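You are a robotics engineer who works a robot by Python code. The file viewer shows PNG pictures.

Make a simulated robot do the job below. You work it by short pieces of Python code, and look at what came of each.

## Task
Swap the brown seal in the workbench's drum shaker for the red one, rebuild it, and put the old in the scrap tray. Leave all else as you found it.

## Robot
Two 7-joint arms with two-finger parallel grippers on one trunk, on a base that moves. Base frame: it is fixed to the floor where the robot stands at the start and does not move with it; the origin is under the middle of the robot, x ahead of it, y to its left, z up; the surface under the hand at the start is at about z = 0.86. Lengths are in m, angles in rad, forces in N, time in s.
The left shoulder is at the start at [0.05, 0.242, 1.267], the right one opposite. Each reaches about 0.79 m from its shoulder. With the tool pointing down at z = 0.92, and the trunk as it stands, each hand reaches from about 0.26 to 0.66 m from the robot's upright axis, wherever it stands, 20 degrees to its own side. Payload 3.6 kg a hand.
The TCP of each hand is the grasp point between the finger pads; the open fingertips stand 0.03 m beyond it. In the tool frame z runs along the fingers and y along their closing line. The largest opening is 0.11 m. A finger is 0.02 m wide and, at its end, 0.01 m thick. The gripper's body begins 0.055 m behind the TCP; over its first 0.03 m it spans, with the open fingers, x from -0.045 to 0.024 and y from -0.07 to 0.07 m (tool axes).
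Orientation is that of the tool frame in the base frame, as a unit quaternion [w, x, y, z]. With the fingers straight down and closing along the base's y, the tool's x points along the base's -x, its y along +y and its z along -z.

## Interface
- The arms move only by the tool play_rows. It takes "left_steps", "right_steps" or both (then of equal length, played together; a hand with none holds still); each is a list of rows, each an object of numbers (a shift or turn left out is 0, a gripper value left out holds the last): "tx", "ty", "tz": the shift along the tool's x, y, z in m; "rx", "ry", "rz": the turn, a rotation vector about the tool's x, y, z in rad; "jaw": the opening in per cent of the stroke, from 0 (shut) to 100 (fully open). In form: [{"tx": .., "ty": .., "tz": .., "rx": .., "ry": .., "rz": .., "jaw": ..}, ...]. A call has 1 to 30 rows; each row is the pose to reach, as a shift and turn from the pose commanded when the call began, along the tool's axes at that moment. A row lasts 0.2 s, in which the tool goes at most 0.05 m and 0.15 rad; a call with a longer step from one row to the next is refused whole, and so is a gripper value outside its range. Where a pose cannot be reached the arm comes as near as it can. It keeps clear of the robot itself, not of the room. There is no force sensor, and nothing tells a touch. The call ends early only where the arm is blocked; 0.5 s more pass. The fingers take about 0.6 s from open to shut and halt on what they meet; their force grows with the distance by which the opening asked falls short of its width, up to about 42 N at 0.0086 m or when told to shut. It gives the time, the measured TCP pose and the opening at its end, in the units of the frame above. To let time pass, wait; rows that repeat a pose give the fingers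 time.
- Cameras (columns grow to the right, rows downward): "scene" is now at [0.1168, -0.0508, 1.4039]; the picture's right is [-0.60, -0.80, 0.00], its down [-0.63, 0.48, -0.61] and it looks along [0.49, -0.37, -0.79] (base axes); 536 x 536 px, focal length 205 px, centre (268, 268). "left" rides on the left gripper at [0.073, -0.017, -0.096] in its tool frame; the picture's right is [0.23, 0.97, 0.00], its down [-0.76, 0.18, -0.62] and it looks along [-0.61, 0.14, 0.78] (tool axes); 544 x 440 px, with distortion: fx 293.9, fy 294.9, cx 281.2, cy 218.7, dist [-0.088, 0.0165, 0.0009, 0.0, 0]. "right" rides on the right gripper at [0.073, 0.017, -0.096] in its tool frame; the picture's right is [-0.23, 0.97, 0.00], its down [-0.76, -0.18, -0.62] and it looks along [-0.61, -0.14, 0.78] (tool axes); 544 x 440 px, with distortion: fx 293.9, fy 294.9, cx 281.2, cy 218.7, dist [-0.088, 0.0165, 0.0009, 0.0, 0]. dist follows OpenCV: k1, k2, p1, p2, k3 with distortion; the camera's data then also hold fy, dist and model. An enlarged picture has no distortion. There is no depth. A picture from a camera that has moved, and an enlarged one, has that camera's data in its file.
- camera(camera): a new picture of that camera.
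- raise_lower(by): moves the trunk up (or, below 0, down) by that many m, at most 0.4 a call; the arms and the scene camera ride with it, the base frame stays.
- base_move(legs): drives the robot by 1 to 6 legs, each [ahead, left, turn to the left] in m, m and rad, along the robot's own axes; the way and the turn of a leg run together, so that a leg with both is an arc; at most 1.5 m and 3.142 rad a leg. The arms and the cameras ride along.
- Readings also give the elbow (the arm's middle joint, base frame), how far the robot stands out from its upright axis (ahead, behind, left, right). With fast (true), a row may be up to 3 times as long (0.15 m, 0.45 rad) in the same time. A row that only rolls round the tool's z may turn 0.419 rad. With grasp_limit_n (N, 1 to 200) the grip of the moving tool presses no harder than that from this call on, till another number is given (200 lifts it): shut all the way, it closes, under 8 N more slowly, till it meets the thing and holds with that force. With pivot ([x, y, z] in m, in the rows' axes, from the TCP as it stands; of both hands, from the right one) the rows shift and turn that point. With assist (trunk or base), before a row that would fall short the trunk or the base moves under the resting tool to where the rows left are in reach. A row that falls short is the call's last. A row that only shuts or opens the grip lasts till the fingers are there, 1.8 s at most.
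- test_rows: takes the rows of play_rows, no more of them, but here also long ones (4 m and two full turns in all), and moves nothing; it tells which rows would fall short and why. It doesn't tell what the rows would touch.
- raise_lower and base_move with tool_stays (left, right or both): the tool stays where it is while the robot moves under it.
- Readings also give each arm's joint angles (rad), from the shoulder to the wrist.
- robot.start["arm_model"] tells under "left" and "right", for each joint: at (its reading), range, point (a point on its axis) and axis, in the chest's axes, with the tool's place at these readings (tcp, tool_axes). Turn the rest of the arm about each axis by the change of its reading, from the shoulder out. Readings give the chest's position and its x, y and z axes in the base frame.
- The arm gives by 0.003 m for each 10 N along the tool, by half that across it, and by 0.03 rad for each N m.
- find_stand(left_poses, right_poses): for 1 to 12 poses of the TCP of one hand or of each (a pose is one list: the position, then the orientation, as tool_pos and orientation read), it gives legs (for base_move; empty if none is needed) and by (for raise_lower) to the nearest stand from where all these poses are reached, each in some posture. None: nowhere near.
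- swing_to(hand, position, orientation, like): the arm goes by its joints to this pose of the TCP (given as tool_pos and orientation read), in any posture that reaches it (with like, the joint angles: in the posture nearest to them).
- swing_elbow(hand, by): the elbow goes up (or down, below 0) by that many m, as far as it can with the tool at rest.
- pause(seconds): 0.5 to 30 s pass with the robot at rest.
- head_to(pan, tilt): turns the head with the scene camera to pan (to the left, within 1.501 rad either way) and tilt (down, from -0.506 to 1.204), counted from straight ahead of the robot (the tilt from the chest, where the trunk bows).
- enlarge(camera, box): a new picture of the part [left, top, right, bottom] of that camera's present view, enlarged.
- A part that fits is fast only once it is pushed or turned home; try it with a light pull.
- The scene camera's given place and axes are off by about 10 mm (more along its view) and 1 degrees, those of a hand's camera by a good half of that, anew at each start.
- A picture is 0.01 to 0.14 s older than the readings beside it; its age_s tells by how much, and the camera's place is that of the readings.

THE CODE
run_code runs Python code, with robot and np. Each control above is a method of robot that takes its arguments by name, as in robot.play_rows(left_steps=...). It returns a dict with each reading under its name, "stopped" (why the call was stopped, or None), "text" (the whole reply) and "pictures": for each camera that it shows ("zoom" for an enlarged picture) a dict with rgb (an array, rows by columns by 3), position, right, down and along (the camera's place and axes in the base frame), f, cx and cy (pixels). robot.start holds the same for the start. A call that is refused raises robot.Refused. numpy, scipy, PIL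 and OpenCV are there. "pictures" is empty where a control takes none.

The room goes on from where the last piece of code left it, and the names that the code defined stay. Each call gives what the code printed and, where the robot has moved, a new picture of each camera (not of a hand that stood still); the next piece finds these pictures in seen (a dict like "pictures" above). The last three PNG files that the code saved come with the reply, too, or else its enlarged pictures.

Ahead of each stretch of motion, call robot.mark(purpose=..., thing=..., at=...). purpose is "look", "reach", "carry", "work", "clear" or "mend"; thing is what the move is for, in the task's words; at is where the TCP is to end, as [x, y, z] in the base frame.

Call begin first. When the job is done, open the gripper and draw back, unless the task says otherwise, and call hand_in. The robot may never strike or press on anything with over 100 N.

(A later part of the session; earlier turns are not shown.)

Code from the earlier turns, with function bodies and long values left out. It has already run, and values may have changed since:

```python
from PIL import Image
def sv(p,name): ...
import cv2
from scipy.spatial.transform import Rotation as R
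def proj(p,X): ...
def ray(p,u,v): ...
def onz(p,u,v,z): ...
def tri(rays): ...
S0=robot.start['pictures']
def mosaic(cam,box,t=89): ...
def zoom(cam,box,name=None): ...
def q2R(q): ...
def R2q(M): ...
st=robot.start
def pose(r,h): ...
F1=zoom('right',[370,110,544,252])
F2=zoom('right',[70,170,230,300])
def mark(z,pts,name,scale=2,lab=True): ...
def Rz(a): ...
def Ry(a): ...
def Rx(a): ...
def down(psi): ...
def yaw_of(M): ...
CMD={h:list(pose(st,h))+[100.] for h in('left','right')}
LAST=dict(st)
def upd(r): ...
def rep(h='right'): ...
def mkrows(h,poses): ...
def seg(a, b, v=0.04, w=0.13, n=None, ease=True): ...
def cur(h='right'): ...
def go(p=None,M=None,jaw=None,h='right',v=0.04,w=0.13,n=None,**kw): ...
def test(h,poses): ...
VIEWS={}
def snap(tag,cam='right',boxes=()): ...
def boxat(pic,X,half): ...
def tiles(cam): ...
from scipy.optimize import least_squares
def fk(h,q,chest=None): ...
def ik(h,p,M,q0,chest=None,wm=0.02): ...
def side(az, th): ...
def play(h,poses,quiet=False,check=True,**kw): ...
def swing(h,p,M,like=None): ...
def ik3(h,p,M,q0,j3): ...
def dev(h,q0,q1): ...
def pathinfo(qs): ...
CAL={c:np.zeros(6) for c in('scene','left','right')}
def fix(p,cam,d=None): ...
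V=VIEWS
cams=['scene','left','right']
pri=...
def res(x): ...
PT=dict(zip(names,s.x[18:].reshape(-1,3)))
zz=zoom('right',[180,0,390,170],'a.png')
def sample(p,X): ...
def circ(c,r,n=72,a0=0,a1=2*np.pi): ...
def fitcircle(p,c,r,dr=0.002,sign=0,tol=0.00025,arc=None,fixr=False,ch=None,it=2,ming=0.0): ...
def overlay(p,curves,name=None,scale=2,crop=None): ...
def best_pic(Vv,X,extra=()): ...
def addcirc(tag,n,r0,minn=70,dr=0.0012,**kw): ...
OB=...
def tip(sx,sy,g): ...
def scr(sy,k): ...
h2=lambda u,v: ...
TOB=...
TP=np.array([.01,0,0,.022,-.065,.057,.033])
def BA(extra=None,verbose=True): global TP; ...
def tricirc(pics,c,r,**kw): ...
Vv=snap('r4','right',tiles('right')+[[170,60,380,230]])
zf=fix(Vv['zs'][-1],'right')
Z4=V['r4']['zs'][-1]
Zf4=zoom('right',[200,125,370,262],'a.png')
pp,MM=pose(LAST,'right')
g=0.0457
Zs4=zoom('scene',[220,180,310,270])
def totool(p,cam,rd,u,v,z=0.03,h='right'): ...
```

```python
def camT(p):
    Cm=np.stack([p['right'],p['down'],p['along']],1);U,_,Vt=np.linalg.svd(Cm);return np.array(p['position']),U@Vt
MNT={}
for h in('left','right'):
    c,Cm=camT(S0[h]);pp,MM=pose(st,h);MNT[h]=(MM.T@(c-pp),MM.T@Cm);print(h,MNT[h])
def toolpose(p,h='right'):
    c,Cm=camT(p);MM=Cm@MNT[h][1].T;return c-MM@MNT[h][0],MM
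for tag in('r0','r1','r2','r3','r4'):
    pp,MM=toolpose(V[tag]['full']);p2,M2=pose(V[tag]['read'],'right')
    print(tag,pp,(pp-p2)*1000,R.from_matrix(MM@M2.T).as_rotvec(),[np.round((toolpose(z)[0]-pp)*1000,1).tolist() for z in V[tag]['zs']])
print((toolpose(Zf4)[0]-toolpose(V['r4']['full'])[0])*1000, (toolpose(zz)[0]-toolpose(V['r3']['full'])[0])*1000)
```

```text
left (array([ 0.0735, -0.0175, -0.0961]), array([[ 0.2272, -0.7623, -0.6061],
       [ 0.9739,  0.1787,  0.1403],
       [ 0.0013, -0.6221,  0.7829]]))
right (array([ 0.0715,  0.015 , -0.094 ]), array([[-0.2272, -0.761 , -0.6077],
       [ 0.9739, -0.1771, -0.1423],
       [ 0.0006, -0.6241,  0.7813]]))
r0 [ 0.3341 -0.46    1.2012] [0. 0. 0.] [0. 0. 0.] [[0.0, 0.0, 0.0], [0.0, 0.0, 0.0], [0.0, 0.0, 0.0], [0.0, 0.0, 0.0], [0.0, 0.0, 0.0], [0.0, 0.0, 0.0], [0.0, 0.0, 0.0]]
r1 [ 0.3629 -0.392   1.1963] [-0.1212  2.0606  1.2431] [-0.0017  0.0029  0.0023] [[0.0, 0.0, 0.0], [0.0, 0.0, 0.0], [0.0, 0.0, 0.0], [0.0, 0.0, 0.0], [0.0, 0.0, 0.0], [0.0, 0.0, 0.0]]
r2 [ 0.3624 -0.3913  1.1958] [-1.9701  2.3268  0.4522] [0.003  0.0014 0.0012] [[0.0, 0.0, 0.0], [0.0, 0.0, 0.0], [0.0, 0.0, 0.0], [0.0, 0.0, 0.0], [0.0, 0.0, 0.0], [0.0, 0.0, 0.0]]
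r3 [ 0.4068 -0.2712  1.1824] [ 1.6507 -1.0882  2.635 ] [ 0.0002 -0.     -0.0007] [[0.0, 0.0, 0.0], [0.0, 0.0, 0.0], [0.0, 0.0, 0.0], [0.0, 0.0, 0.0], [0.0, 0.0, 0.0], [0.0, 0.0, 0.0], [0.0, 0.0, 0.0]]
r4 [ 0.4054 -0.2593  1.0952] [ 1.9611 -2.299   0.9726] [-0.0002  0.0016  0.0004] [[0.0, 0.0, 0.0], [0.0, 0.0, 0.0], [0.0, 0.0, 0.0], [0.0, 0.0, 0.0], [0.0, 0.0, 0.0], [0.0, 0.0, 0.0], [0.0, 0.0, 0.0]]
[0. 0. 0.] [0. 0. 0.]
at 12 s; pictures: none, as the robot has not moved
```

```python
pl=robot.camera(camera='left')['pictures']['left']
for p in(S0['left'],pl): print(p['position'],p['right'],p['along'])
for p in(S0['scene'],V['s3']['full'],Zs4): print(p['position'],p['right'],p['along'])
print(LAST['rtext'])
for tag in('r0','r1','r2','r3','r4'):
    c,Cm=camT(V[tag]['full']);pp,MM=pose(V[tag]['read'],'right');print(tag,MM.T@(c-pp),R.from_matrix(MM.T@Cm).as_rotvec())
```

```text
[ 0.3872 -0.0472  1.4541] [-0.2272  0.9739  0.0006] [ 0.6061  0.1419 -0.7826]
[ 0.3875 -0.0471  1.4541] [-0.2272  0.9739  0.0009] [ 0.6057  0.142  -0.7829]
[ 0.1168 -0.0508  1.4039] [-0.6028 -0.7979  0.0002] [ 0.4865 -0.3678 -0.7925]
[ 0.1169 -0.0509  1.4034] [-0.6028 -0.7979  0.0002] [ 0.4865 -0.3678 -0.7925]
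[ 0.1169 -0.0509  1.4034] [-0.6028 -0.7979  0.0002] [ 0.4865 -0.3678 -0.7925]
t: 12.0
left_tool_pos: [0.4609, -0.0293, 1.3579]
left_orientation: [0.0, 0.0, 1.0, 0.001]
left_finger_gap: 0.1097
left_joint angles: [2.4, -0.087, -1.873, 0.895, -1.569, 2.227, -2.983]
left_elbow: [0.284, 0.1855, 1.4679]
right_tool_pos: [0.4034, -0.257, 1.0942]
right_orientation: [0.001, 0.976, 0.217, 0.001]
right_finger_gap: 0.0457
right_joint angles: [1.621, 1.025, -1.47, 2.087, -2.224, 2.016, -0.045]
right_elbow: [0.2363, -0.4931, 1.266]
right joints allow a turn about the tool's z of: [3.491, -3.142]
trunk travel left (down, up): [-0.382, 0.382]
robot x, y, heading: [0.0007, 0.0017, -0.0]
stands out: [0.516, 0.281, 0.299, 0.559]
chest position: [0.0316, -0.0006, 1.2677]
chest axes: [[0.9964, 0.0, -0.0851], [0.0, 1.0, 0.0002], [0.0851, -0.0002, 0.9964]]
head pan, tilt: [-0.648, 0.915]
r0 [ 0.0715  0.015  -0.094 ] [-0.4786 -0.6042  1.723 ]
r1 [ 0.0719  0.017  -0.0954] [-0.4753 -0.6035  1.7203]
r2 [ 0.0738  0.0165 -0.0946] [-0.4788 -0.6002  1.7231]
r3 [ 0.0703  0.0166 -0.0966] [-0.4783 -0.6043  1.7237]
r4 [ 0.0725  0.0179 -0.0948] [-0.4797 -0.6056  1.7222]
at 12 s; pictures: none, as the robot has not moved
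```

```python
def mk_mount(sg):
    al=np.array([-0.607,-0.141*sg,0.782]);al/=np.linalg.norm(al)
    ri=np.array([-0.2272*sg,0.9739,0.]);ri-=al*(al@ri);ri/=np.linalg.norm(ri)
    return np.array([0.073,0.017*sg,-0.096]),np.stack([ri,np.cross(al,ri),al],1)
MNT={'right':mk_mount(1),'left':mk_mount(-1)}
def fuse(raw,rd,h,cmd=None,wc=1.0):
    p1,M1=toolpose(raw,h);p2,M2=pose(rd,h)
    M=R.from_rotvec(0.5*R.from_matrix(M2@M1.T).as_rotvec()).as_matrix()@M1
    p1=np.array(raw['position'])-M@MNT[h][0]
    if cmd is None: p=(p1+p2)/2
    else: p=(p1+p2+wc*cmd[0])/(2+wc)
    return p,M,(p1,M1,p2,M2)
def setcam(z,h,p,M):
    if 'raw' not in z: z['raw']={k:np.array(z[k]) for k in('position','right','down','along')}
    z['position']=p+M@MNT[h][0];z['right'],z['down'],z['along']=(M@MNT[h][1]).T;z['tool']=(p,M)
def normview(Vv,cmd=None,extra=()):
    h=Vv['cam']
    if h=='scene':return
    raw=Vv['full'].get('raw',Vv['full']);p,M,ests=fuse(raw,Vv['read'],h,cmd);Vv['tool']=(p,M);Vv['ests']=ests;Vv['cmd']=cmd
    for z in [Vv['full']]+Vv['zs']+list(extra):setcam(z,h,p,M)
normview(V['r0'],None,[F1,F2]);normview(V['r1']);normview(V['r2']);normview(V['l0'])
normview(V['r3'],(np.array([0.405,-0.272,1.18]),down(-1.5)));normview(V['r4'],cur()[:2],[Zf4])
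def zoom(cam,box,name=None,free=True):
    z=robot.enlarge(camera=cam,box=[int(b) for b in box])['pictures']['zoom']
    if cam!='scene':
        p,M,_=fuse(z,LAST,cam,cur(cam)[:2] if free else None);setcam(z,cam,p,M)
    if name: sv(z,name)
    return z
def snap(tag,cam='right',boxes=(),free=True):
    full=robot.camera(camera=cam)['pictures'][cam]
    zs=[robot.enlarge(camera=cam,box=[int(x) for x in b])['pictures']['zoom'] for b in boxes]
    Vv=dict(cam=cam,full=full,zs=zs,read={k:v for k,v in LAST.items() if k!='arm_model'}); VIEWS[tag]=Vv
    if cam!='scene':normview(Vv,cur(cam)[:2] if free else None)
    return Vv
TOB+= [('r4','right',Zf4,'r4',tip(1,1,.0457),h2(812,138),.002),('r4','right',Zf4,'r4',tip(1,-1,.0457),h2(229,268),.002),('r4','right',Zf4,'r4',tip(-1,-1,.0457),h2(301,459),.002),
 ('r3','right',V['r3']['zs'][5],'r3',tip(1,1,.0911),np.array([75,33]),.002),('r3','right',V['r3']['zs'][3],'r3',tip(1,-1,.0911),np.array([65,124]),.002),
 ('s3','scene',Zs4,'r4',tip(1,1,.0457),h2(499,565),.001),('s3','scene',Zs4,'r4',tip(-1,1,.0457),h2(586,598),.001)]
def BA(extra=None,verbose=True):
    global TP,NOISE
    names=sorted({o[3] for o in OB});tags=sorted({o[0] for o in OB}|{o[0] for o in TOB}|{o[3] for o in TOB})
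    nn=len(names)
    def unpack(x):
        return {c:x[6*i:6*i+6] for i,c in enumerate(cams)},x[18:25],dict(zip(names,x[25:25+3*nn].reshape(-1,3))),dict(zip(tags,x[25+3*nn:].reshape(-1,6)))
    PV={t:(V[t]['tool'][0] if V[t]['cam']!='scene' else np.array(V[t]['full']['position'])) for t in tags}
    def cr(a,b):return np.array([a[1]*b[2]-a[2]*b[1],a[2]*b[0]-a[0]*b[2],a[0]*b[1]-a[1]*b[0]])
    def unnoise(X,tag,N): return X-N[tag][:3]-cr(N[tag][3:],X-PV[tag])
    def pre(p,uv):
        c,Cm=camT(p);o,d=ray(dict(p,right=Cm[:,0],down=Cm[:,1],along=Cm[:,2]),*uv);d=Cm.T@d;return c,Cm,d[:2]/d[2]
    P1=[pre(o[2],o[4]) for o in OB];P2=[pre(o[2],o[5]) for o in TOB]
    def res(x):
        ds,t,X,N=unpack(x);o=[];dR={c:R.from_rotvec(ds[c][3:]).as_matrix() for c in cams}
        def e(c,pr,W,sg):
            v=dR[c].T@(pr[1].T@(W-pr[0])-ds[c][:3]);return list((v[:2]/v[2]-pr[2])/sg)
        for (tag,c,p,n,uv,sg),pr in zip(OB,P1): o+=e(c,pr,unnoise(X[n],tag,N),sg)
        for (tag,c,p,tg,fn,uv,sg),pr in zip(TOB,P2):
            pp,MM=V[tg]['tool'];v=MM@fn(t);W=pp+v
            if tag!=tg: W=unnoise(W+N[tg][:3]+cr(N[tg][3:],v),tag,N)
            o+=e(c,pr,W,sg)
        for c in cams:o+=list(ds[c]/pri[c])
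        o+=[(t[0]-.01)/.001,t[1]/.001,t[2]/.0005]
        o+=[(X['A'][2]-X['B'][2])/.0005,(X['A'][2]-X['C'][2])/.0005,(X['e1'][2]-X['e2'][2])/.0003]
        for tg in tags:o+=list(N[tg]/np.array([.0007]*3+[.001]*3))
        if extra:o+=list(extra(X))
        return np.array(o)
    x0=np.r_[np.concatenate([CAL[c] for c in cams]),TP,np.concatenate([PT[n] for n in names]),np.zeros(6*len(tags))]
    s=least_squares(res,x0,x_scale=0.001,loss='soft_l1',f_scale=2,max_nfev=15)
    ds,t,X,N=unpack(s.x);sd=np.sqrt(np.diag(np.linalg.inv(s.jac.T@s.jac)));ds2,t2,X2,_=unpack(sd);NOISE=N
    for c in cams:CAL[c]=ds[c].copy();print(c,ds[c],'sd',ds2[c])
    TP=t.copy();print('tool',t)
    for n in names:PT[n]=X[n].copy();print(n,X[n],'sd',X2[n])
    if verbose:
        print([(o[0],o[3],*np.round(r,1).tolist()) for o,r in zip(OB,s.fun[:2*len(OB)].reshape(-1,2)) if np.abs(r).max()>1.5])
        print(np.round(s.fun[2*len(OB):2*len(OB)+2*len(TOB)],1).tolist())
        for tg in tags:
            if V[tg]['cam']=='scene':print(tg,np.round(N[tg]*1000,2));continue
            tp=V[tg]['tool'][0]+N[tg][:3];e_=V[tg]['ests']
            print(tg,np.round(N[tg]*1000,2),'cam-true',np.round((e_[0]-tp)*1000,1),'tcp-true',np.round((e_[2]-tp)*1000,1),'cmd-true',None if V[tg]['cmd'] is None else np.round((V[tg]['cmd'][0]-tp)*1000,1))
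BA()
```

```text
scene [-0.0011  0.0025  0.0092 -0.0035  0.0199  0.004 ] sd [0.0013 0.0014 0.002  0.0028 0.0024 0.0025]
left [-0.0007  0.0021  0.009  -0.0018  0.0112  0.0008] sd [0.002  0.0033 0.0035 0.0053 0.0033 0.0055]
right [-0.0019  0.0036 -0.0077 -0.006  -0.0011  0.0089] sd [0.0002 0.0005 0.0007 0.0024 0.0014 0.0013]
tool [ 0.0097  0.0009  0.      0.0235 -0.0644  0.0458  0.0251]
A [ 0.4632 -0.2587  1.0401] sd [0.0005 0.0005 0.0008]
B [ 0.3674 -0.3077  1.0398] sd [0.0004 0.0004 0.0008]
C [ 0.373  -0.2001  1.0402] sd [0.0004 0.0006 0.0008]
K [ 0.4012 -0.2553  1.0551] sd [0.0004 0.0005 0.0008]
e1 [ 0.3836 -0.3427  0.8672] sd [0.0007 0.0005 0.0022]
e2 [ 0.4095 -0.344   0.8672] sd [0.0008 0.0005 0.0022]
ring [ 0.6608 -0.4668  0.8667] sd [0.0014 0.0009 0.0023]
[('r0', 'K', -2.1, 2.3)]
[-0.1, -0.7, -0.3, -0.4, -0.1, -0.1, 0.6, -0.2, -0.4, -0.4, -0.4, -1.0, 0.1, 0.0, 0.1, 0.3, 0.2, -0.1, -0.3, 0.1, -0.1, 0.2, 0.2, -0.0, -0.1, 0.2, 0.2, 0.2, -0.3, -0.2, -0.4, 0.0, 0.1, -0.1, 0.3, 0.0, 0.1, 0.6, -0.5, -0.0, 0.4, 0.8, 0.0, -0.1]
l0 [ 0.11  0.   -0.04  0.16  0.01  0.1 ] cam-true [-0.4 -0.3  0.1] tcp-true [ 0.2  0.3 -0. ] cmd-true None
r0 [ 0.25  0.17  0.25  0.04 -0.11 -0.61] cam-true [ 0.5 -1.2 -1.2] tcp-true [-1.   0.9  0.7] cmd-true None
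r1 [ 0.31 -0.26  0.51 -0.04 -0.14  0.43] cam-true [ 0.2  0.1 -0.8] tcp-true [-0.8  0.4 -0.2] cmd-true None
r2 [-0.14 -0.03 -0.27 -0.07 -0.1   0.12] cam-true [-0.3 -0.1 -0.4] tcp-true [0.6 0.1 1. ] cmd-true None
r3 [-0.4  -0.11 -0.18  0.23  0.31 -0.51] cam-true [ 0.2 -1.1  0.6] tcp-true [ 0.5  1.7 -0.1] cmd-true [ 0.4 -0.2  0.1]
r4 [-0.14  0.21 -0.21 -0.2  -0.07  0.45] cam-true [ 0.1 -1.1 -0.4] tcp-true [ 0.4 -0.   0.6] cmd-true [-0.   0.5  0.4]
s0 [-0.06 -0.05 -0.02  0.04  0.07 -0.11]
s3 [ 0.07  0.06 -0.02 -0.08 -0.01  0.03]
at 12 s; pictures: none, as the robot has not moved
```

```python
fuse.__defaults__=(None,3.0)
CEN=np.array([0.4012,-0.2555])
def at(xy,z): return np.array([xy[0],xy[1],z])
def grip(j,h='right',**kw):
    a=cur(h);return play(h,[(a[0],a[1],j)],check=False,**kw)
def sshot(name='a.png',box=(216,200,306,290),scale=2,curves=()):
    z=zoom('scene',box);overlay(fix(z,'scene'),curves,name,scale);return z
robot.mark(purpose='reach',thing='cap of the drum shaker',at=list(at(CEN,1.0755)))
go(at(CEN,1.0755),jaw=38,v=0.012)
grip(0,grasp_limit_n=35)
Za=zoom('scene',[216,218,306,308])
robot.mark(purpose='work',thing='cap of the drum shaker',at=list(at(CEN,1.0815)))
go(at(CEN,1.0815),v=0.003)
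Zb=zoom('scene',[216,218,306,308])
Image.fromarray(np.hstack([Za['rgb'],Zb['rgb']]).astype(np.uint8)).save('a.png')
```

```text
t=13.1 right p=[ 0.4012 -0.2556  1.0746] yaw=-2.696 dp(mm)=[ 0.  -0.1 -0.9] drot=[-0.0004  0.002   0.0042] gap=0.0425 j=[1.576, 1.025, -1.478, 2.098, -2.243, 1.972, -0.021] stop=None
t=13.6 right p=[ 0.4016 -0.256   1.0743] yaw=-2.700 dp(mm)=[ 0.4 -0.5 -1.2] drot=[-0.002  -0.0004 -0.0001] gap=0.0306 j=[1.576, 1.025, -1.478, 2.096, -2.243, 1.972, -0.019] stop=None
t=14.7 right p=[ 0.4015 -0.2558  1.0797] yaw=-2.700 dp(mm)=[ 0.3 -0.3 -1.8] drot=[-0.0024  0.0015 -0.0001] gap=0.0308 j=[1.588, 1.025, -1.475, 2.096, -2.238, 1.986, -0.024] stop=None
at 15 s; pictures: scene, right, a.png
```

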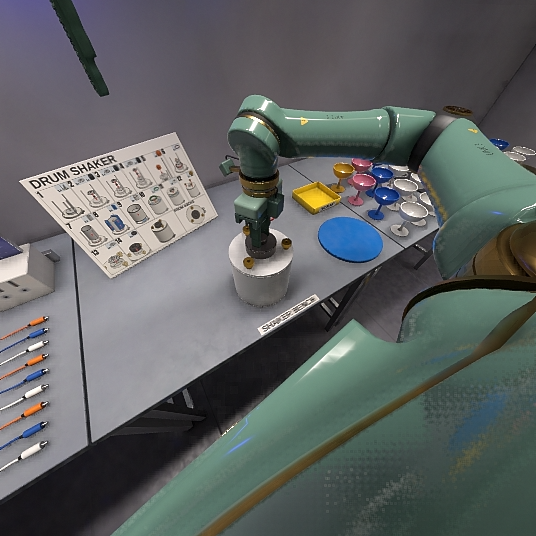

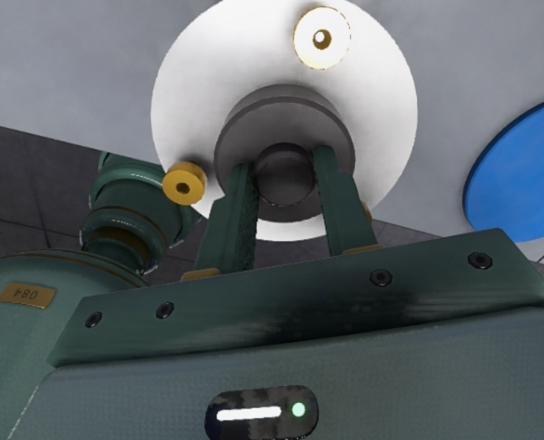

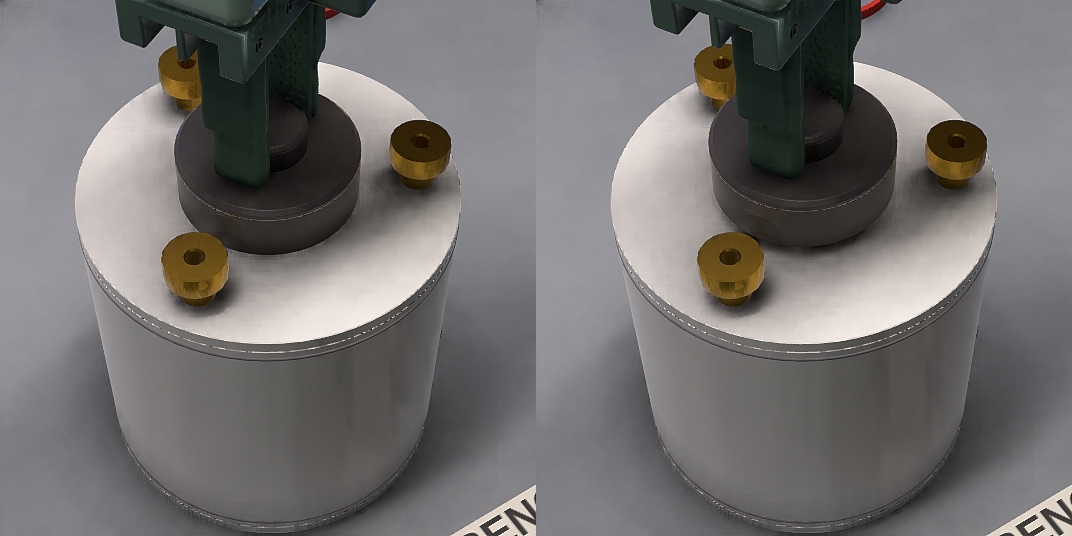

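```python
def topmap(p,x0,x1,y0,y1,z,res=0.001):
    xs=np.arange(x1,x0,-res);ys=np.arange(y1,y0,-res)
    X=np.stack(np.meshgrid(xs,ys,indexing='ij')+(np.full((len(xs),len(ys)),z),),-1) if isinstance(np.meshgrid(xs,ys),tuple) else np.stack(list(np.meshgrid(xs,ys,indexing='ij'))+[np.full((len(xs),len(ys)),z)],-1)
    c,ok=sample(p,X);c[~ok]=0
    return c.astype(np.uint8),(lambda x,y:(int(round((y1-y)/res)),int(round((x1-x)/res))))
sc=fix(V['s3']['full'],'scene')
im,tp=topmap(sc,0.15,0.9,-0.9,0.4,0.86);im=np.ascontiguousarray(im)
for x in np.arange(0.2,0.9,0.1):cv2.line(im,tp(x,.4),tp(x,-.9),(255,255,255),1);cv2.putText(im,f'{x:.1f}',tp(x,.4),0,0.5,(255,255,0))
for y in np.arange(-0.8,0.4,0.1):cv2.line(im,tp(.15,y),tp(.9,y),(255,255,255),1);cv2.putText(im,f'{y:.1f}',tp(.16,y),0,0.5,(255,255,0))
cv2.circle(im,tp(.05,-.242),550,(255,0,0),1);cv2.circle(im,tp(*CEN),80,(0,255,0),1)
LAY=dict(cap=(0.365,0.145,.038),n1=(0.445,0.12,.013),n2=(0.43,0.07,.013),n3=(0.37,0.07,.013),green=(0.52,0.03,.045),drum=(0.39,-0.05,.08),tube=(0.555,-0.27,.045),b1=(0.55,-0.18,.03),b2=(0.54,-0.11,.03))
for k,(x,y,r) in LAY.items():cv2.circle(im,tp(x,y),int(r*1000),(255,0,255),1)
Image.fromarray(im).save('a.png')
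```

```text
at 15 s; pictures: a.png
```

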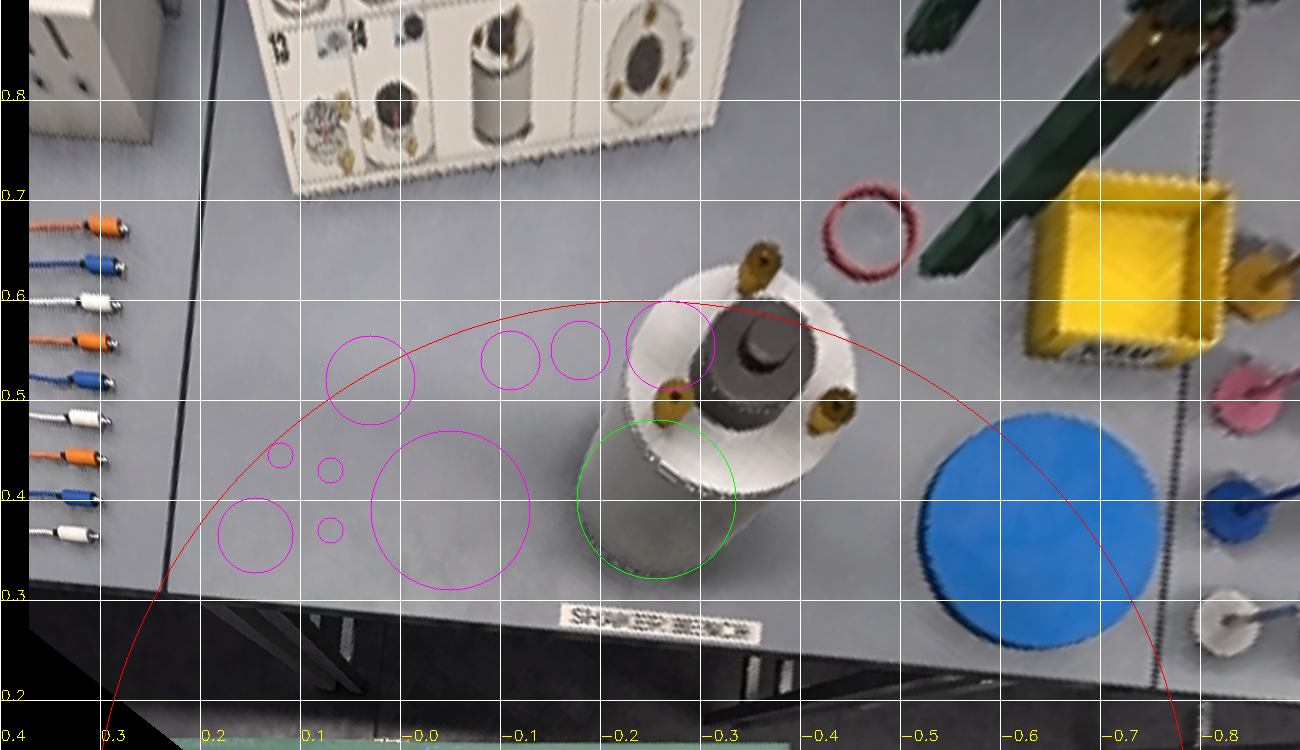

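```python
pm=[fix(V['s3']['zs'][1],'scene'),fix(V['r0']['full'],'right'),fix(V['r2']['full'],'right'),fix(V['r3']['zs'][3],'right')]
Xm,rm=tricirc(pm,np.array([.368,-.639,.866]),.115,dr=0.01,tol=0.0006,ch=[-1,0,1],sign=-1,ming=0.3)
Zm=zoom('scene',[310,205,390,275])
overlay(fix(Zm,'scene'),[circ(Xm,rm,100),circ(at(Xm,.859),rm,100)],'a.png')
overlay(pm[3],[circ(Xm,rm,100),circ(at(Xm,.859),rm,100)],'b.png')
# label corners on the bench
Zlab=zoom('scene',[250,280,330,345]);overlay(Zlab,[],'c.png');
```

```text
[ 0.3635 -0.6308  0.8692] r [115.35 114.62 114.8  114.9 ] n [104, 106, 88, 66] e [0.7 0.8 0.6 1.1]
at 15 s; pictures: a.png, b.png, c.png
```

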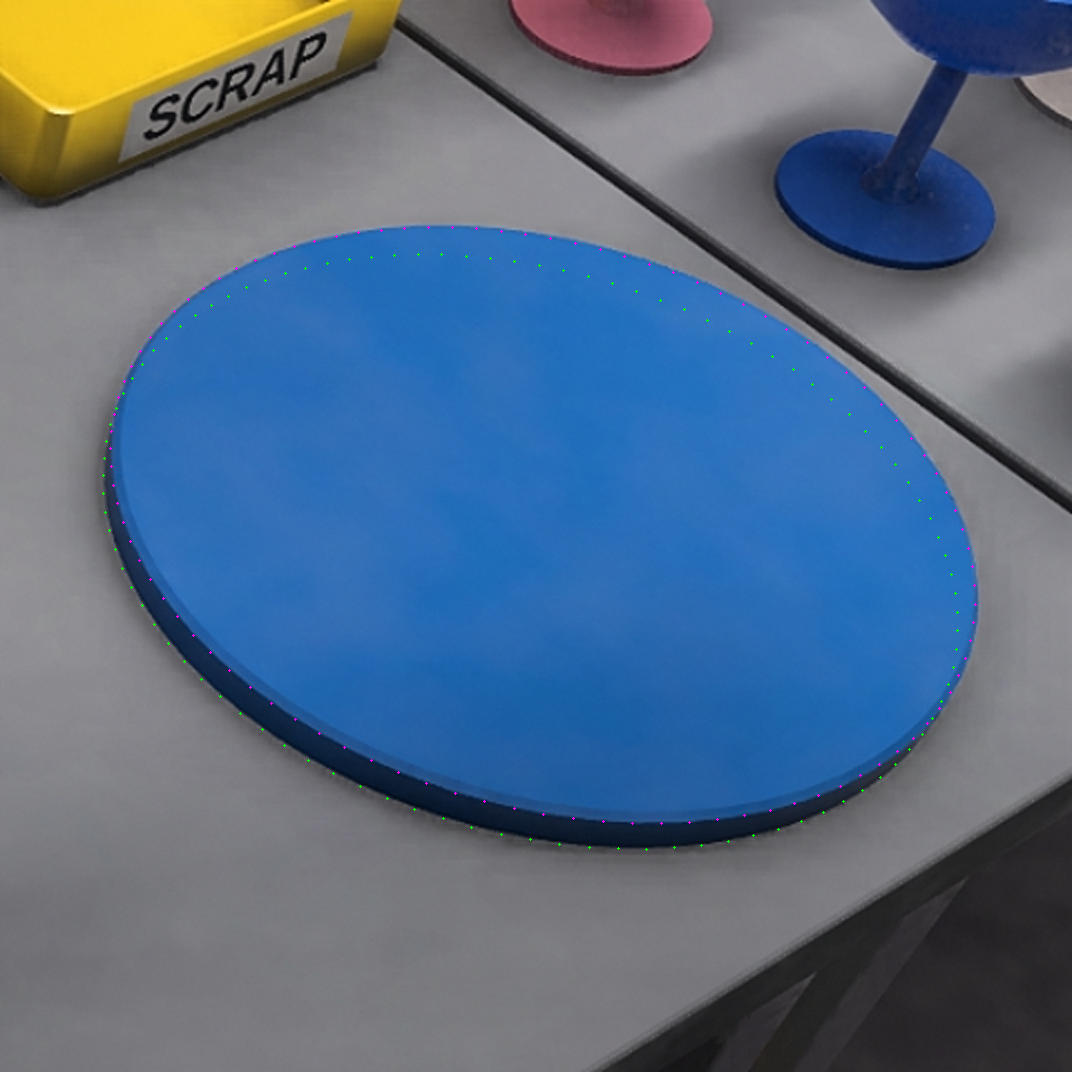

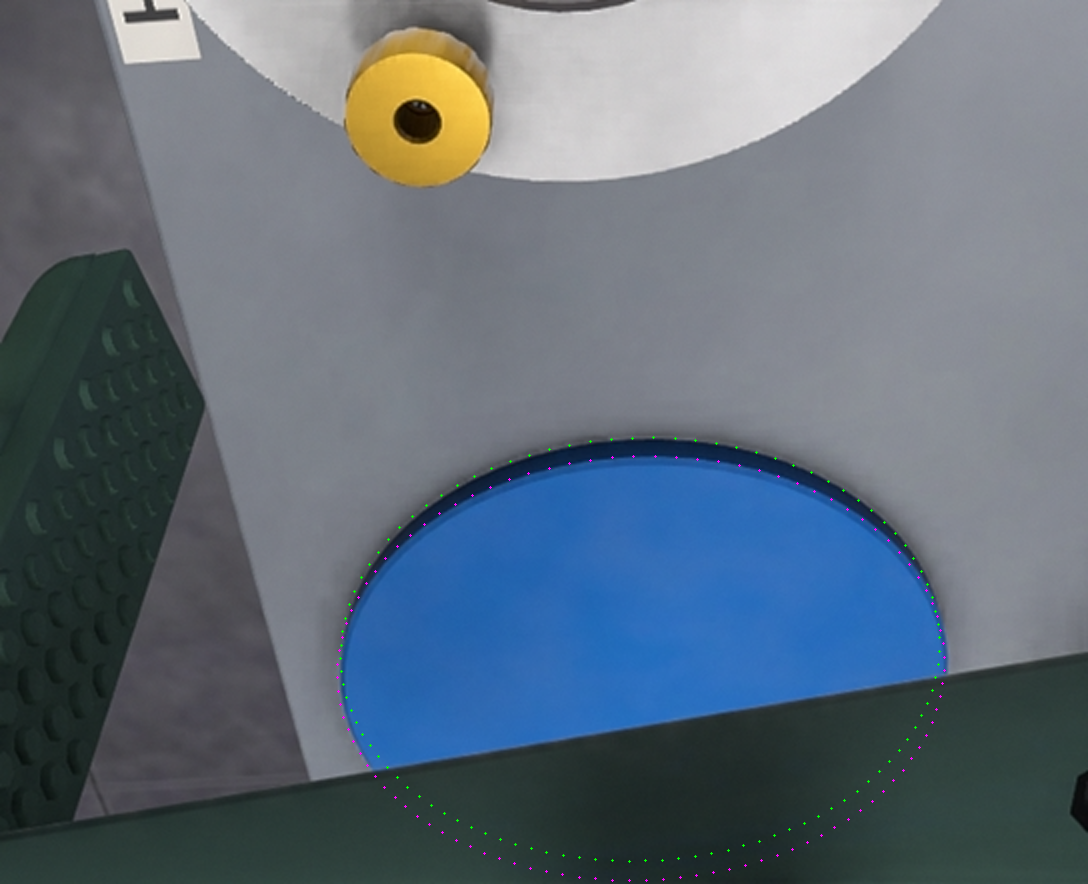

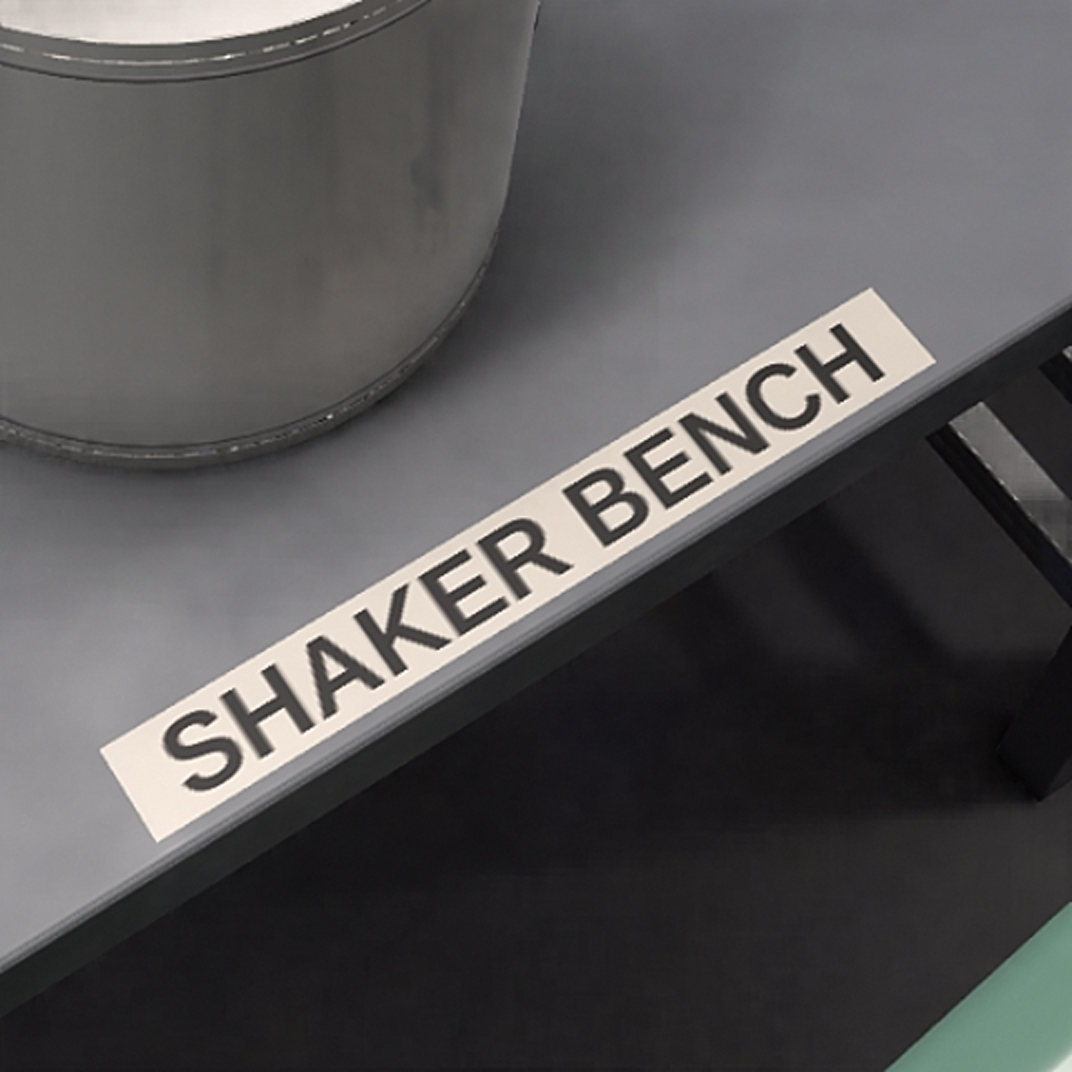

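```python
print(tri([ray(fix(Zlab,'scene'),*h2(872,288)),ray(pm[3],*h2(201,58))]),tri([ray(fix(Zlab,'scene'),*h2(935,361)),ray(pm[3],*h2(124,65))]))
def W(p=None,M=None,jaw=None,r=0.03,v=0.045): return dict(p=p,M=M,jaw=jaw,r=r,v=v)
def plan(wps,h='right',acc=0.018,w=0.14,start=None):
    a=start or cur(h);Ps=[np.array(a[0])];Ms=[a[1]];Js=[a[2]]
    for k in wps:
        Ps.append(Ps[-1] if k['p'] is None else np.array(k['p'],float));Ms.append(Ms[-1] if k['M'] is None else k['M']);Js.append(Js[-1] if k['jaw'] is None else k['jaw'])
    n=len(wps);rv=[R.from_matrix(Ms[i+1]@Ms[i].T).as_rotvec() for i in range(n)]
    Ls=[max(np.linalg.norm(Ps[i+1]-Ps[i]),np.linalg.norm(rv[i])*0.1,1e-5) for i in range(n)]
    def lin(i,s): return Ps[i]+(Ps[i+1]-Ps[i])*s,R.from_rotvec(rv[i]*s).as_matrix()@Ms[i],Js[i]+(Js[i+1]-Js[i])*s
    def mix(A,B,s): return A[0]+(B[0]-A[0])*s,R.from_rotvec(R.from_matrix(B[1]@A[1].T).as_rotvec()*s).as_matrix()@A[1],A[2]+(B[2]-A[2])*s
    rr=[0]+[min(wps[i]['r'],Ls[i]*(0.5 if i>0 else 0.9),Ls[i+1]*(0.5 if i<n-2 else 0.9)) for i in range(n-1)]+[0]
    D_=[lin(0,0)];Vm=[0]
    for i in range(n):
        s0=rr[i]/Ls[i];s1=1-rr[i+1]/Ls[i]
        if s1>s0+1e-6:
            for s in np.linspace(s0,s1,max(int(Ls[i]*(s1-s0)/0.004),4)+1)[1:]:D_.append(lin(i,s));Vm.append(wps[i]['v'])
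        if i<n-1 and rr[i+1]>0:
            A=lin(i,s1);B=lin(i,1);C=lin(i+1,rr[i+1]/Ls[i+1])
            d1=Ps[i+1]-Ps[i];d2=Ps[i+2]-Ps[i+1];ang=np.arccos(np.clip(d1@d2/(np.linalg.norm(d1)*np.linalg.norm(d2)+1e-12),-1,1))
            vc=np.sqrt(acc*rr[i+1]/max(np.tan(min(ang,2.8)/2),0.05))*1.1
            for s in np.linspace(0,1,11)[1:]:
                D_.append(mix(mix(A,B,s),mix(B,C,s),s));Vm.append(min(vc,wps[i]['v']+(wps[i+1]['v']-wps[i]['v'])*s))
    dl=np.array([np.linalg.norm(D_[i+1][0]-D_[i][0]) for i in range(len(D_)-1)])
    da=np.array([np.linalg.norm(R.from_matrix(D_[i+1][1]@D_[i][1].T).as_rotvec()) for i in range(len(D_)-1)])
    ds=np.maximum(np.maximum(dl,da*0.1),1e-7);vm=np.array(Vm,float)
    vm[1:]=np.minimum(vm[1:]*ds/np.maximum(dl,1e-9),w*ds/np.maximum(da,1e-9));vm[1:]=np.minimum(vm[1:],0.046)
    vm[:-1]=np.minimum(vm[:-1],np.r_[1,vm[2:]]);vm[0]=vm[-1]=0.002
    for i in range(1,len(vm)):vm[i]=min(vm[i],np.sqrt(vm[i-1]**2+2*acc*ds[i-1]))
    for i in range(len(vm)-2,-1,-1):vm[i]=min(vm[i],np.sqrt(vm[i+1]**2+2*acc*ds[i]))
    T=np.r_[0,np.cumsum(2*ds/(vm[1:]+vm[:-1]))];N=int(np.ceil(T[-1]-1e-6));out=[]
    for t in np.linspace(0,T[-1],N+1)[1:]:
        i=min(np.searchsorted(T,t,side='right')-1,len(T)-2);out.append(mix(D_[i],D_[i+1],min((t-T[i])/(T[i+1]-T[i]),1)))
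    out[-1]=(Ps[-1],Ms[-1],Js[-1])
    return [(p,M,float(np.clip(j,0,100))) for p,M,j in out]
def move(*wps,h='right',acc=0.018,w=0.14,**kw):
    ps=plan(wps,h,acc,w);print('rows',len(ps));return play(h,ps,**kw)
REC={}
REC['cap']=dict(src=(at(CEN,1.0755),down(-2.7)),dst=(np.array([0.325,-0.685,0.928]),down(-2.7)))
d=REC['cap']['dst'][0]
robot.mark(purpose='carry',thing='cap of the drum shaker',at=list(d))
move(W(at(CEN,1.13),v=0.02,r=0.02),W([0.385,-0.38,1.125],r=0.06),W(at(d,0.99),r=0.04),W(at(d,0.932),v=0.015))
sshot('a.png',(310,205,390,285));snap('r5','right',tiles('right'));
```

```text
(array([ 0.2764, -0.3623,  0.8574]), [np.float64(0.00026211258419784255), np.float64(0.00026211258419787644)]) (array([ 0.2545, -0.3598,  0.8584]), [np.float64(0.00014439444288057154), np.float64(0.00014439444288052915)])
rows 18
t=19.2 right p=[ 0.3256 -0.6855  0.9323] yaw=-2.700 dp(mm)=[ 0.6 -0.5  0.3] drot=[-0.002  -0.0004 -0.0001] gap=0.0308 j=[1.286, 1.494, -1.698, 1.114, -1.733, 1.314, -1.236] stop=None
at 19 s; pictures: scene, right, a.png
```

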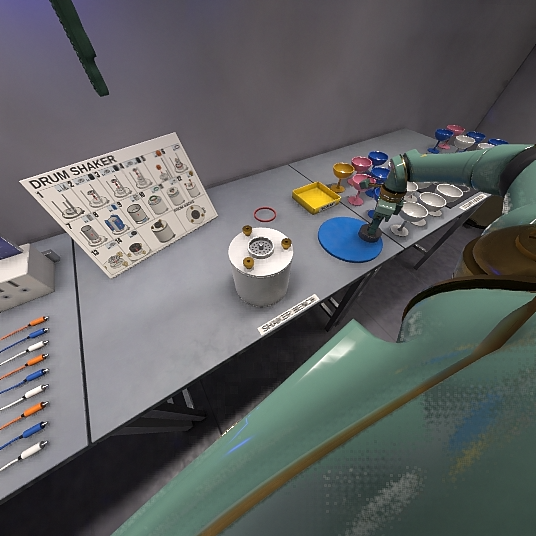

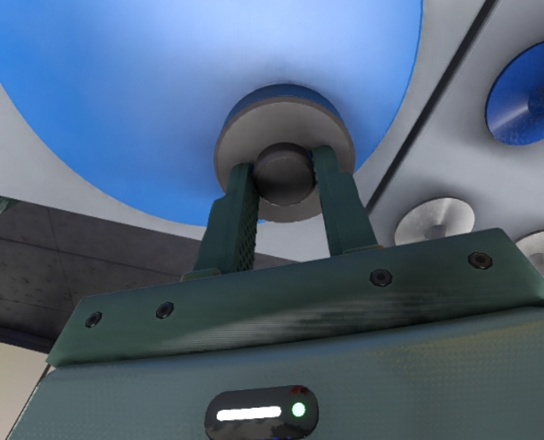

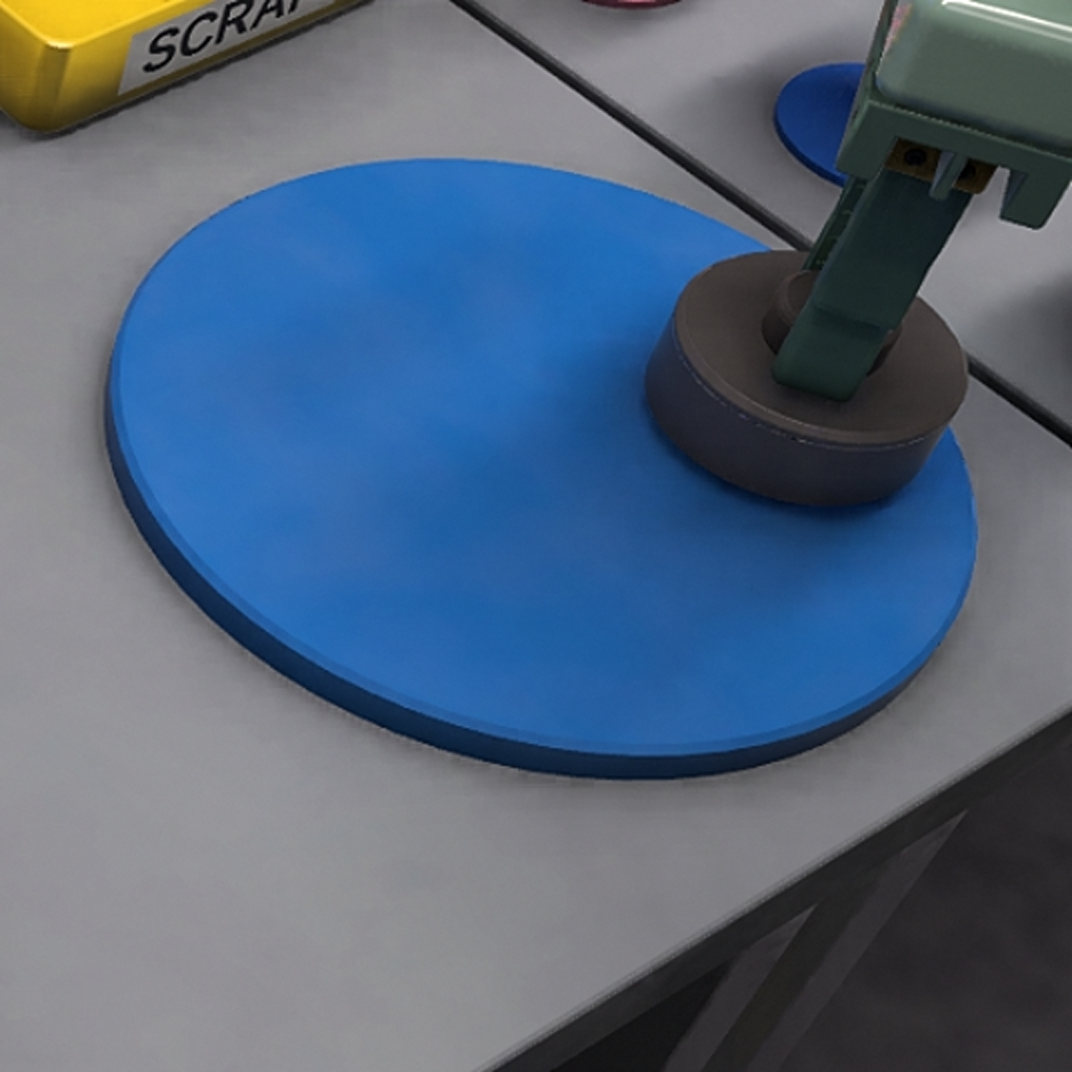

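```python
go(at(d,0.9268),v=0.004);Za=zoom('right',[200,70,370,208])
robot.mark(purpose='clear',thing='cap of the drum shaker',at=list(at(d,0.98)))
grip(40);Zb=zoom('right',[200,70,370,208])
for z in(Za,Zb):
    print(fitcircle(fix(z,'right'),at(d,0.9268-0.0325),.0355,dr=0.001,sign=-1),fitcircle(fix(z,'right'),at(d,0.9268-0.0204),.0136,dr=0.001))
Image.fromarray(np.hstack([Za['rgb'],Zb['rgb']]).astype(np.uint8)).save('b.png')
REC['cap']['dst']=cur()[:2]
Zlid=sshot('a.png',(226,212,296,282))
```

```text
t=20.1 right p=[ 0.3255 -0.6848  0.9279] yaw=-2.702 dp(mm)=[0.5 0.2 1.1] drot=[-0.0015 -0.0024 -0.0021] gap=0.0308 j=[1.274, 1.484, -1.7, 1.101, -1.719, 1.3, -1.234] stop=None
t=20.7 right p=[ 0.3252 -0.6852  0.9279] yaw=-2.702 dp(mm)=[ 0.2 -0.2  1.1] drot=[-0.0015 -0.0024 -0.0021] gap=0.0435 j=[1.272, 1.485, -1.702, 1.105, -1.717, 1.297, -1.232] stop=None
(array([ 0.3247, -0.6851,  0.8943]), np.float64(0.03540835411818376), 73) (array([ 0.3241, -0.6853,  0.9064]), np.float64(0.013915923780025668), 93)
(array([ 0.3244, -0.6858,  0.8943]), np.float64(0.03569628889428834), 69) (array([ 0.3239, -0.686 ,  0.9064]), np.float64(0.013991946494583391), 94)
at 21 s; pictures: scene, right, b.png, a.png
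```

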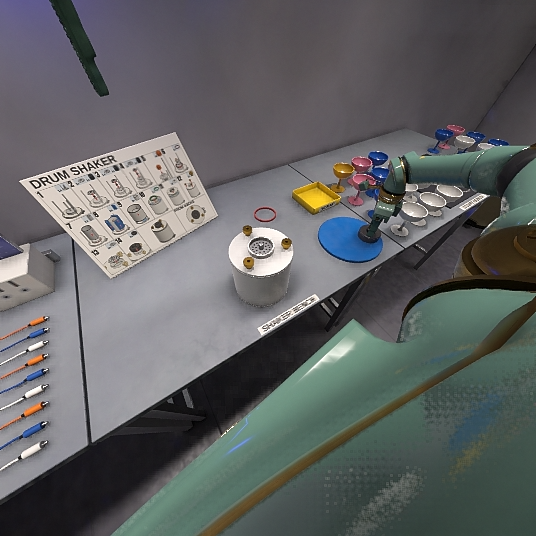

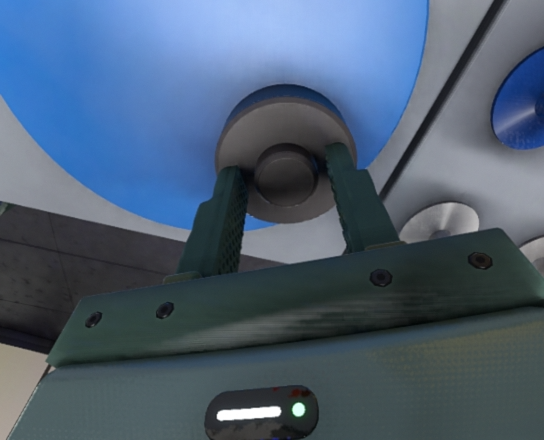

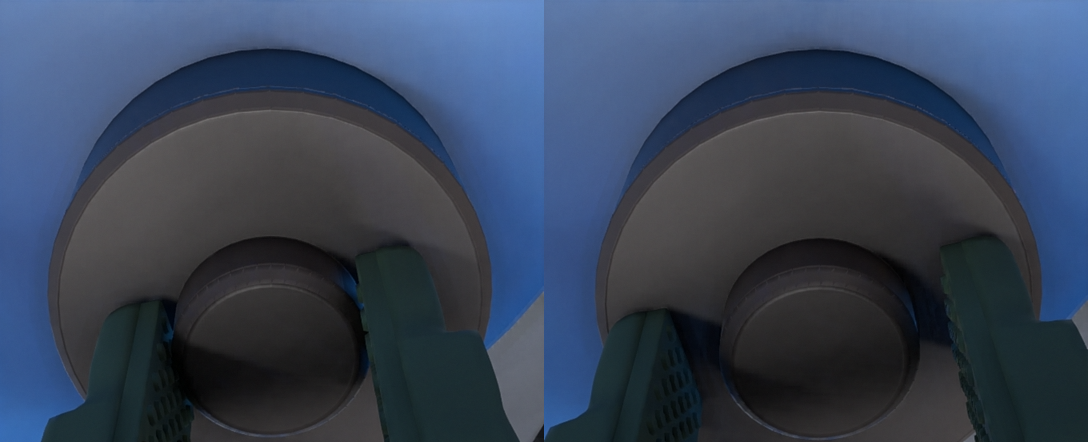

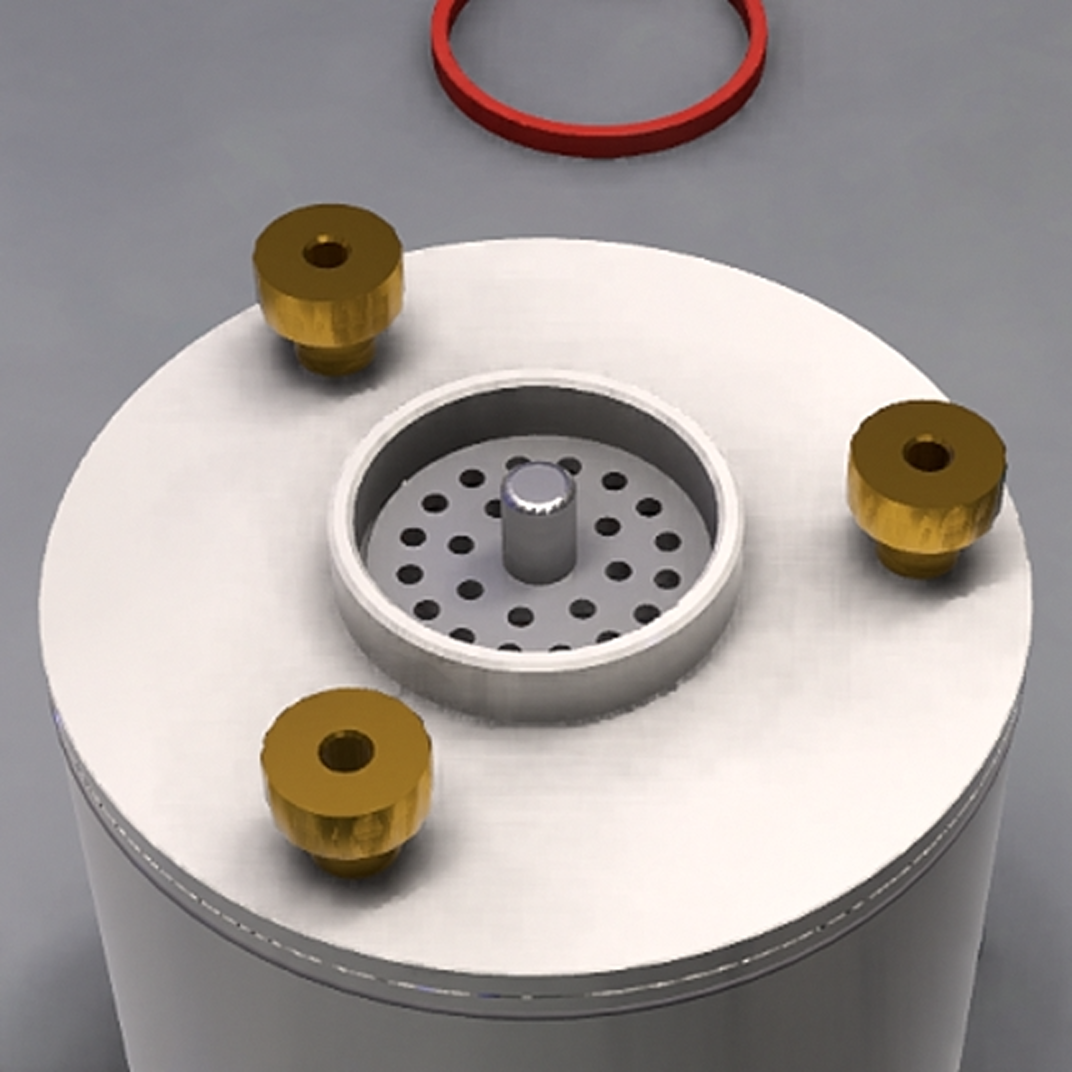

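```python
NB=PT['B'][:2].copy();NA=PT['A'][:2].copy();NC=PT['C'][:2].copy()
robot.mark(purpose='reach',thing='first thumb nut',at=list(at(NB,1.060)))
move(W(at(d,1.00),r=0.05,v=0.04),W([0.35,-0.52,1.11],down(-3.9),r=0.08),W(at(NB,1.115),down(-5.4),32,r=0.03),W(at(NB,1.082),down(-5.6),30,v=0.02),w=0.148)
Vv=snap('r6','right',tiles('right')+[[200,70,370,208]]);sv(Vv['zs'][-1],'a.png')
for n in 'ABC':
    z=fix(best_pic(Vv,circ(PT[n],.005,8)),'right');print(n,PT[n],fitcircle(z,PT[n],.0041,dr=0.002,sign=1))
print(LAST['rtext'].split('right_elbow')[1][:120])
```

```text
rows 23
t=25.7 right p=[ 0.366  -0.3065  1.0815] yaw=0.683 dp(mm)=[-1.4  1.2 -0.5] drot=[-0.0032  0.0031  0.0002] gap=0.0335 j=[1.461, 1.229, -1.318, 2.206, -2.274, 2.053, 2.737] stop=None
A [ 0.4632 -0.2587  1.0401] (array([ 0.4627, -0.2573,  1.0401]), np.float64(0.004541893192825632), 59)
B [ 0.3674 -0.3077  1.0398] (array([ 0.3674, -0.3079,  1.0398]), np.float64(0.004079291348401349), 120)
C [ 0.373  -0.2001  1.0402] (array([ 0.3724, -0.2013,  1.0402]), np.float64(0.003250830068802988), 84)
: [0.1807, -0.5259, 1.2448]
right joints allow a turn about the tool's z of: [0.698, -5.934]
trunk travel left (down, up
at 26 s; pictures: scene, right, a.png
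```

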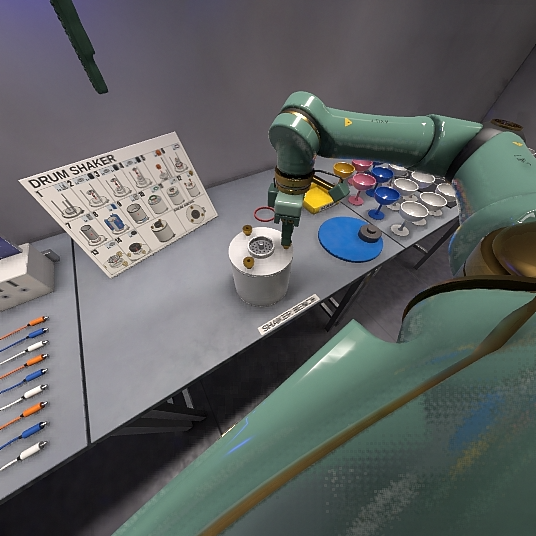

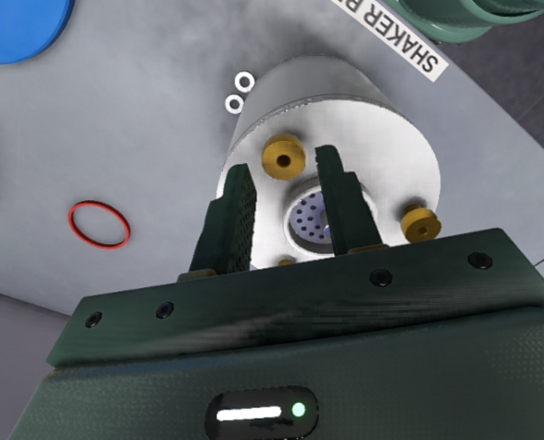

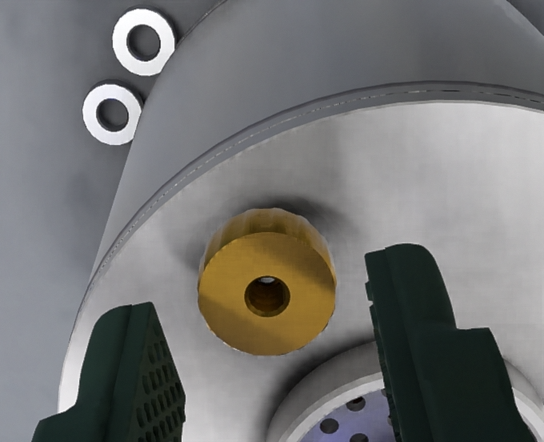

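```python
def roll(dpsi,dz=0,h='right',step=0.41,jaw=None,quiet=False,**kw):
    # turn about the vertical tool axis (dpsi>0: anticlockwise from above), rising dz
    p0,M0,j0=cur(h);j=j0 if jaw is None else jaw
    n=int(np.ceil(abs(dpsi)/step+1));wts=np.ones(n)
    if n>=3:wts[0]=wts[-1]=0.5
    s=np.cumsum(wts)/wts.sum()
    rows=[dict(tz=float(-dz*k),rz=float(-dpsi*k),jaw=float(j)) for k in s]
    tr=robot.test_rows(**{h+'_steps':rows})
    if 'short' in tr['text']:print(tr['text']);raise RuntimeError('unreachable')
    r=robot.play_rows(**{h+'_steps':rows},**kw);upd(r);LAST['rtext']=r['text']
    if r['stopped'] or 'out of reach' in r['text']:
        print('STOPPED',r['text']);p,M=pose(r,h);CMD[h]=[p,M,j];rep(h);return False
    CMD[h]=[p0+M0[:,2]*(-dz),M0@Rz(-dpsi),j]
    if not quiet:rep(h)
    return True
robot.mark(purpose='reach',thing='first thumb nut',at=list(at(NB,1.060)))
go(at(NB,1.0598),jaw=28,v=0.012);grip(0,grasp_limit_n=40)
Za=zoom('scene',[226,212,306,292]);Ha=zoom('right',[210,100,350,214])
robot.mark(purpose='work',thing='first thumb nut',at=list(at(NB,1.060)))
roll(0.8,step=0.25)
Zb=zoom('scene',[226,212,306,292]);Hb=zoom('right',[210,100,350,214])
def pair(a,b,name):Image.fromarray(np.hstack([a['rgb'],b['rgb']]).astype(np.uint8)).save(name)
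pair(Za,Zb,'a.png');pair(Ha,Hb,'b.png')
```

```text
t=26.7 right p=[ 0.3682 -0.306   1.0585] yaw=0.683 dp(mm)=[ 0.8  1.7 -1.3] drot=[-0.0013  0.0038  0.0002] gap=0.0317 j=[1.4, 1.227, -1.33, 2.204, -2.295, 1.99, 2.766] stop=None
t=27.5 right p=[ 0.3686 -0.3063  1.0589] yaw=0.685 dp(mm)=[ 1.2  1.4 -0.9] drot=[0.0038 0.0013 0.0021] gap=0.0234 j=[1.396, 1.234, -1.325, 2.206, -2.29, 1.979, 2.766] stop=None
t=28.8 right p=[ 0.368 -0.306  1.059] yaw=1.487 dp(mm)=[ 0.6  1.7 -0.8] drot=[0.0043 0.0012 0.0041] gap=0.0234 j=[1.459, 1.237, -1.396, 2.206, -2.262, 1.946, 1.981] stop=None
at 29 s; pictures: scene, right, a.png, b.png
```

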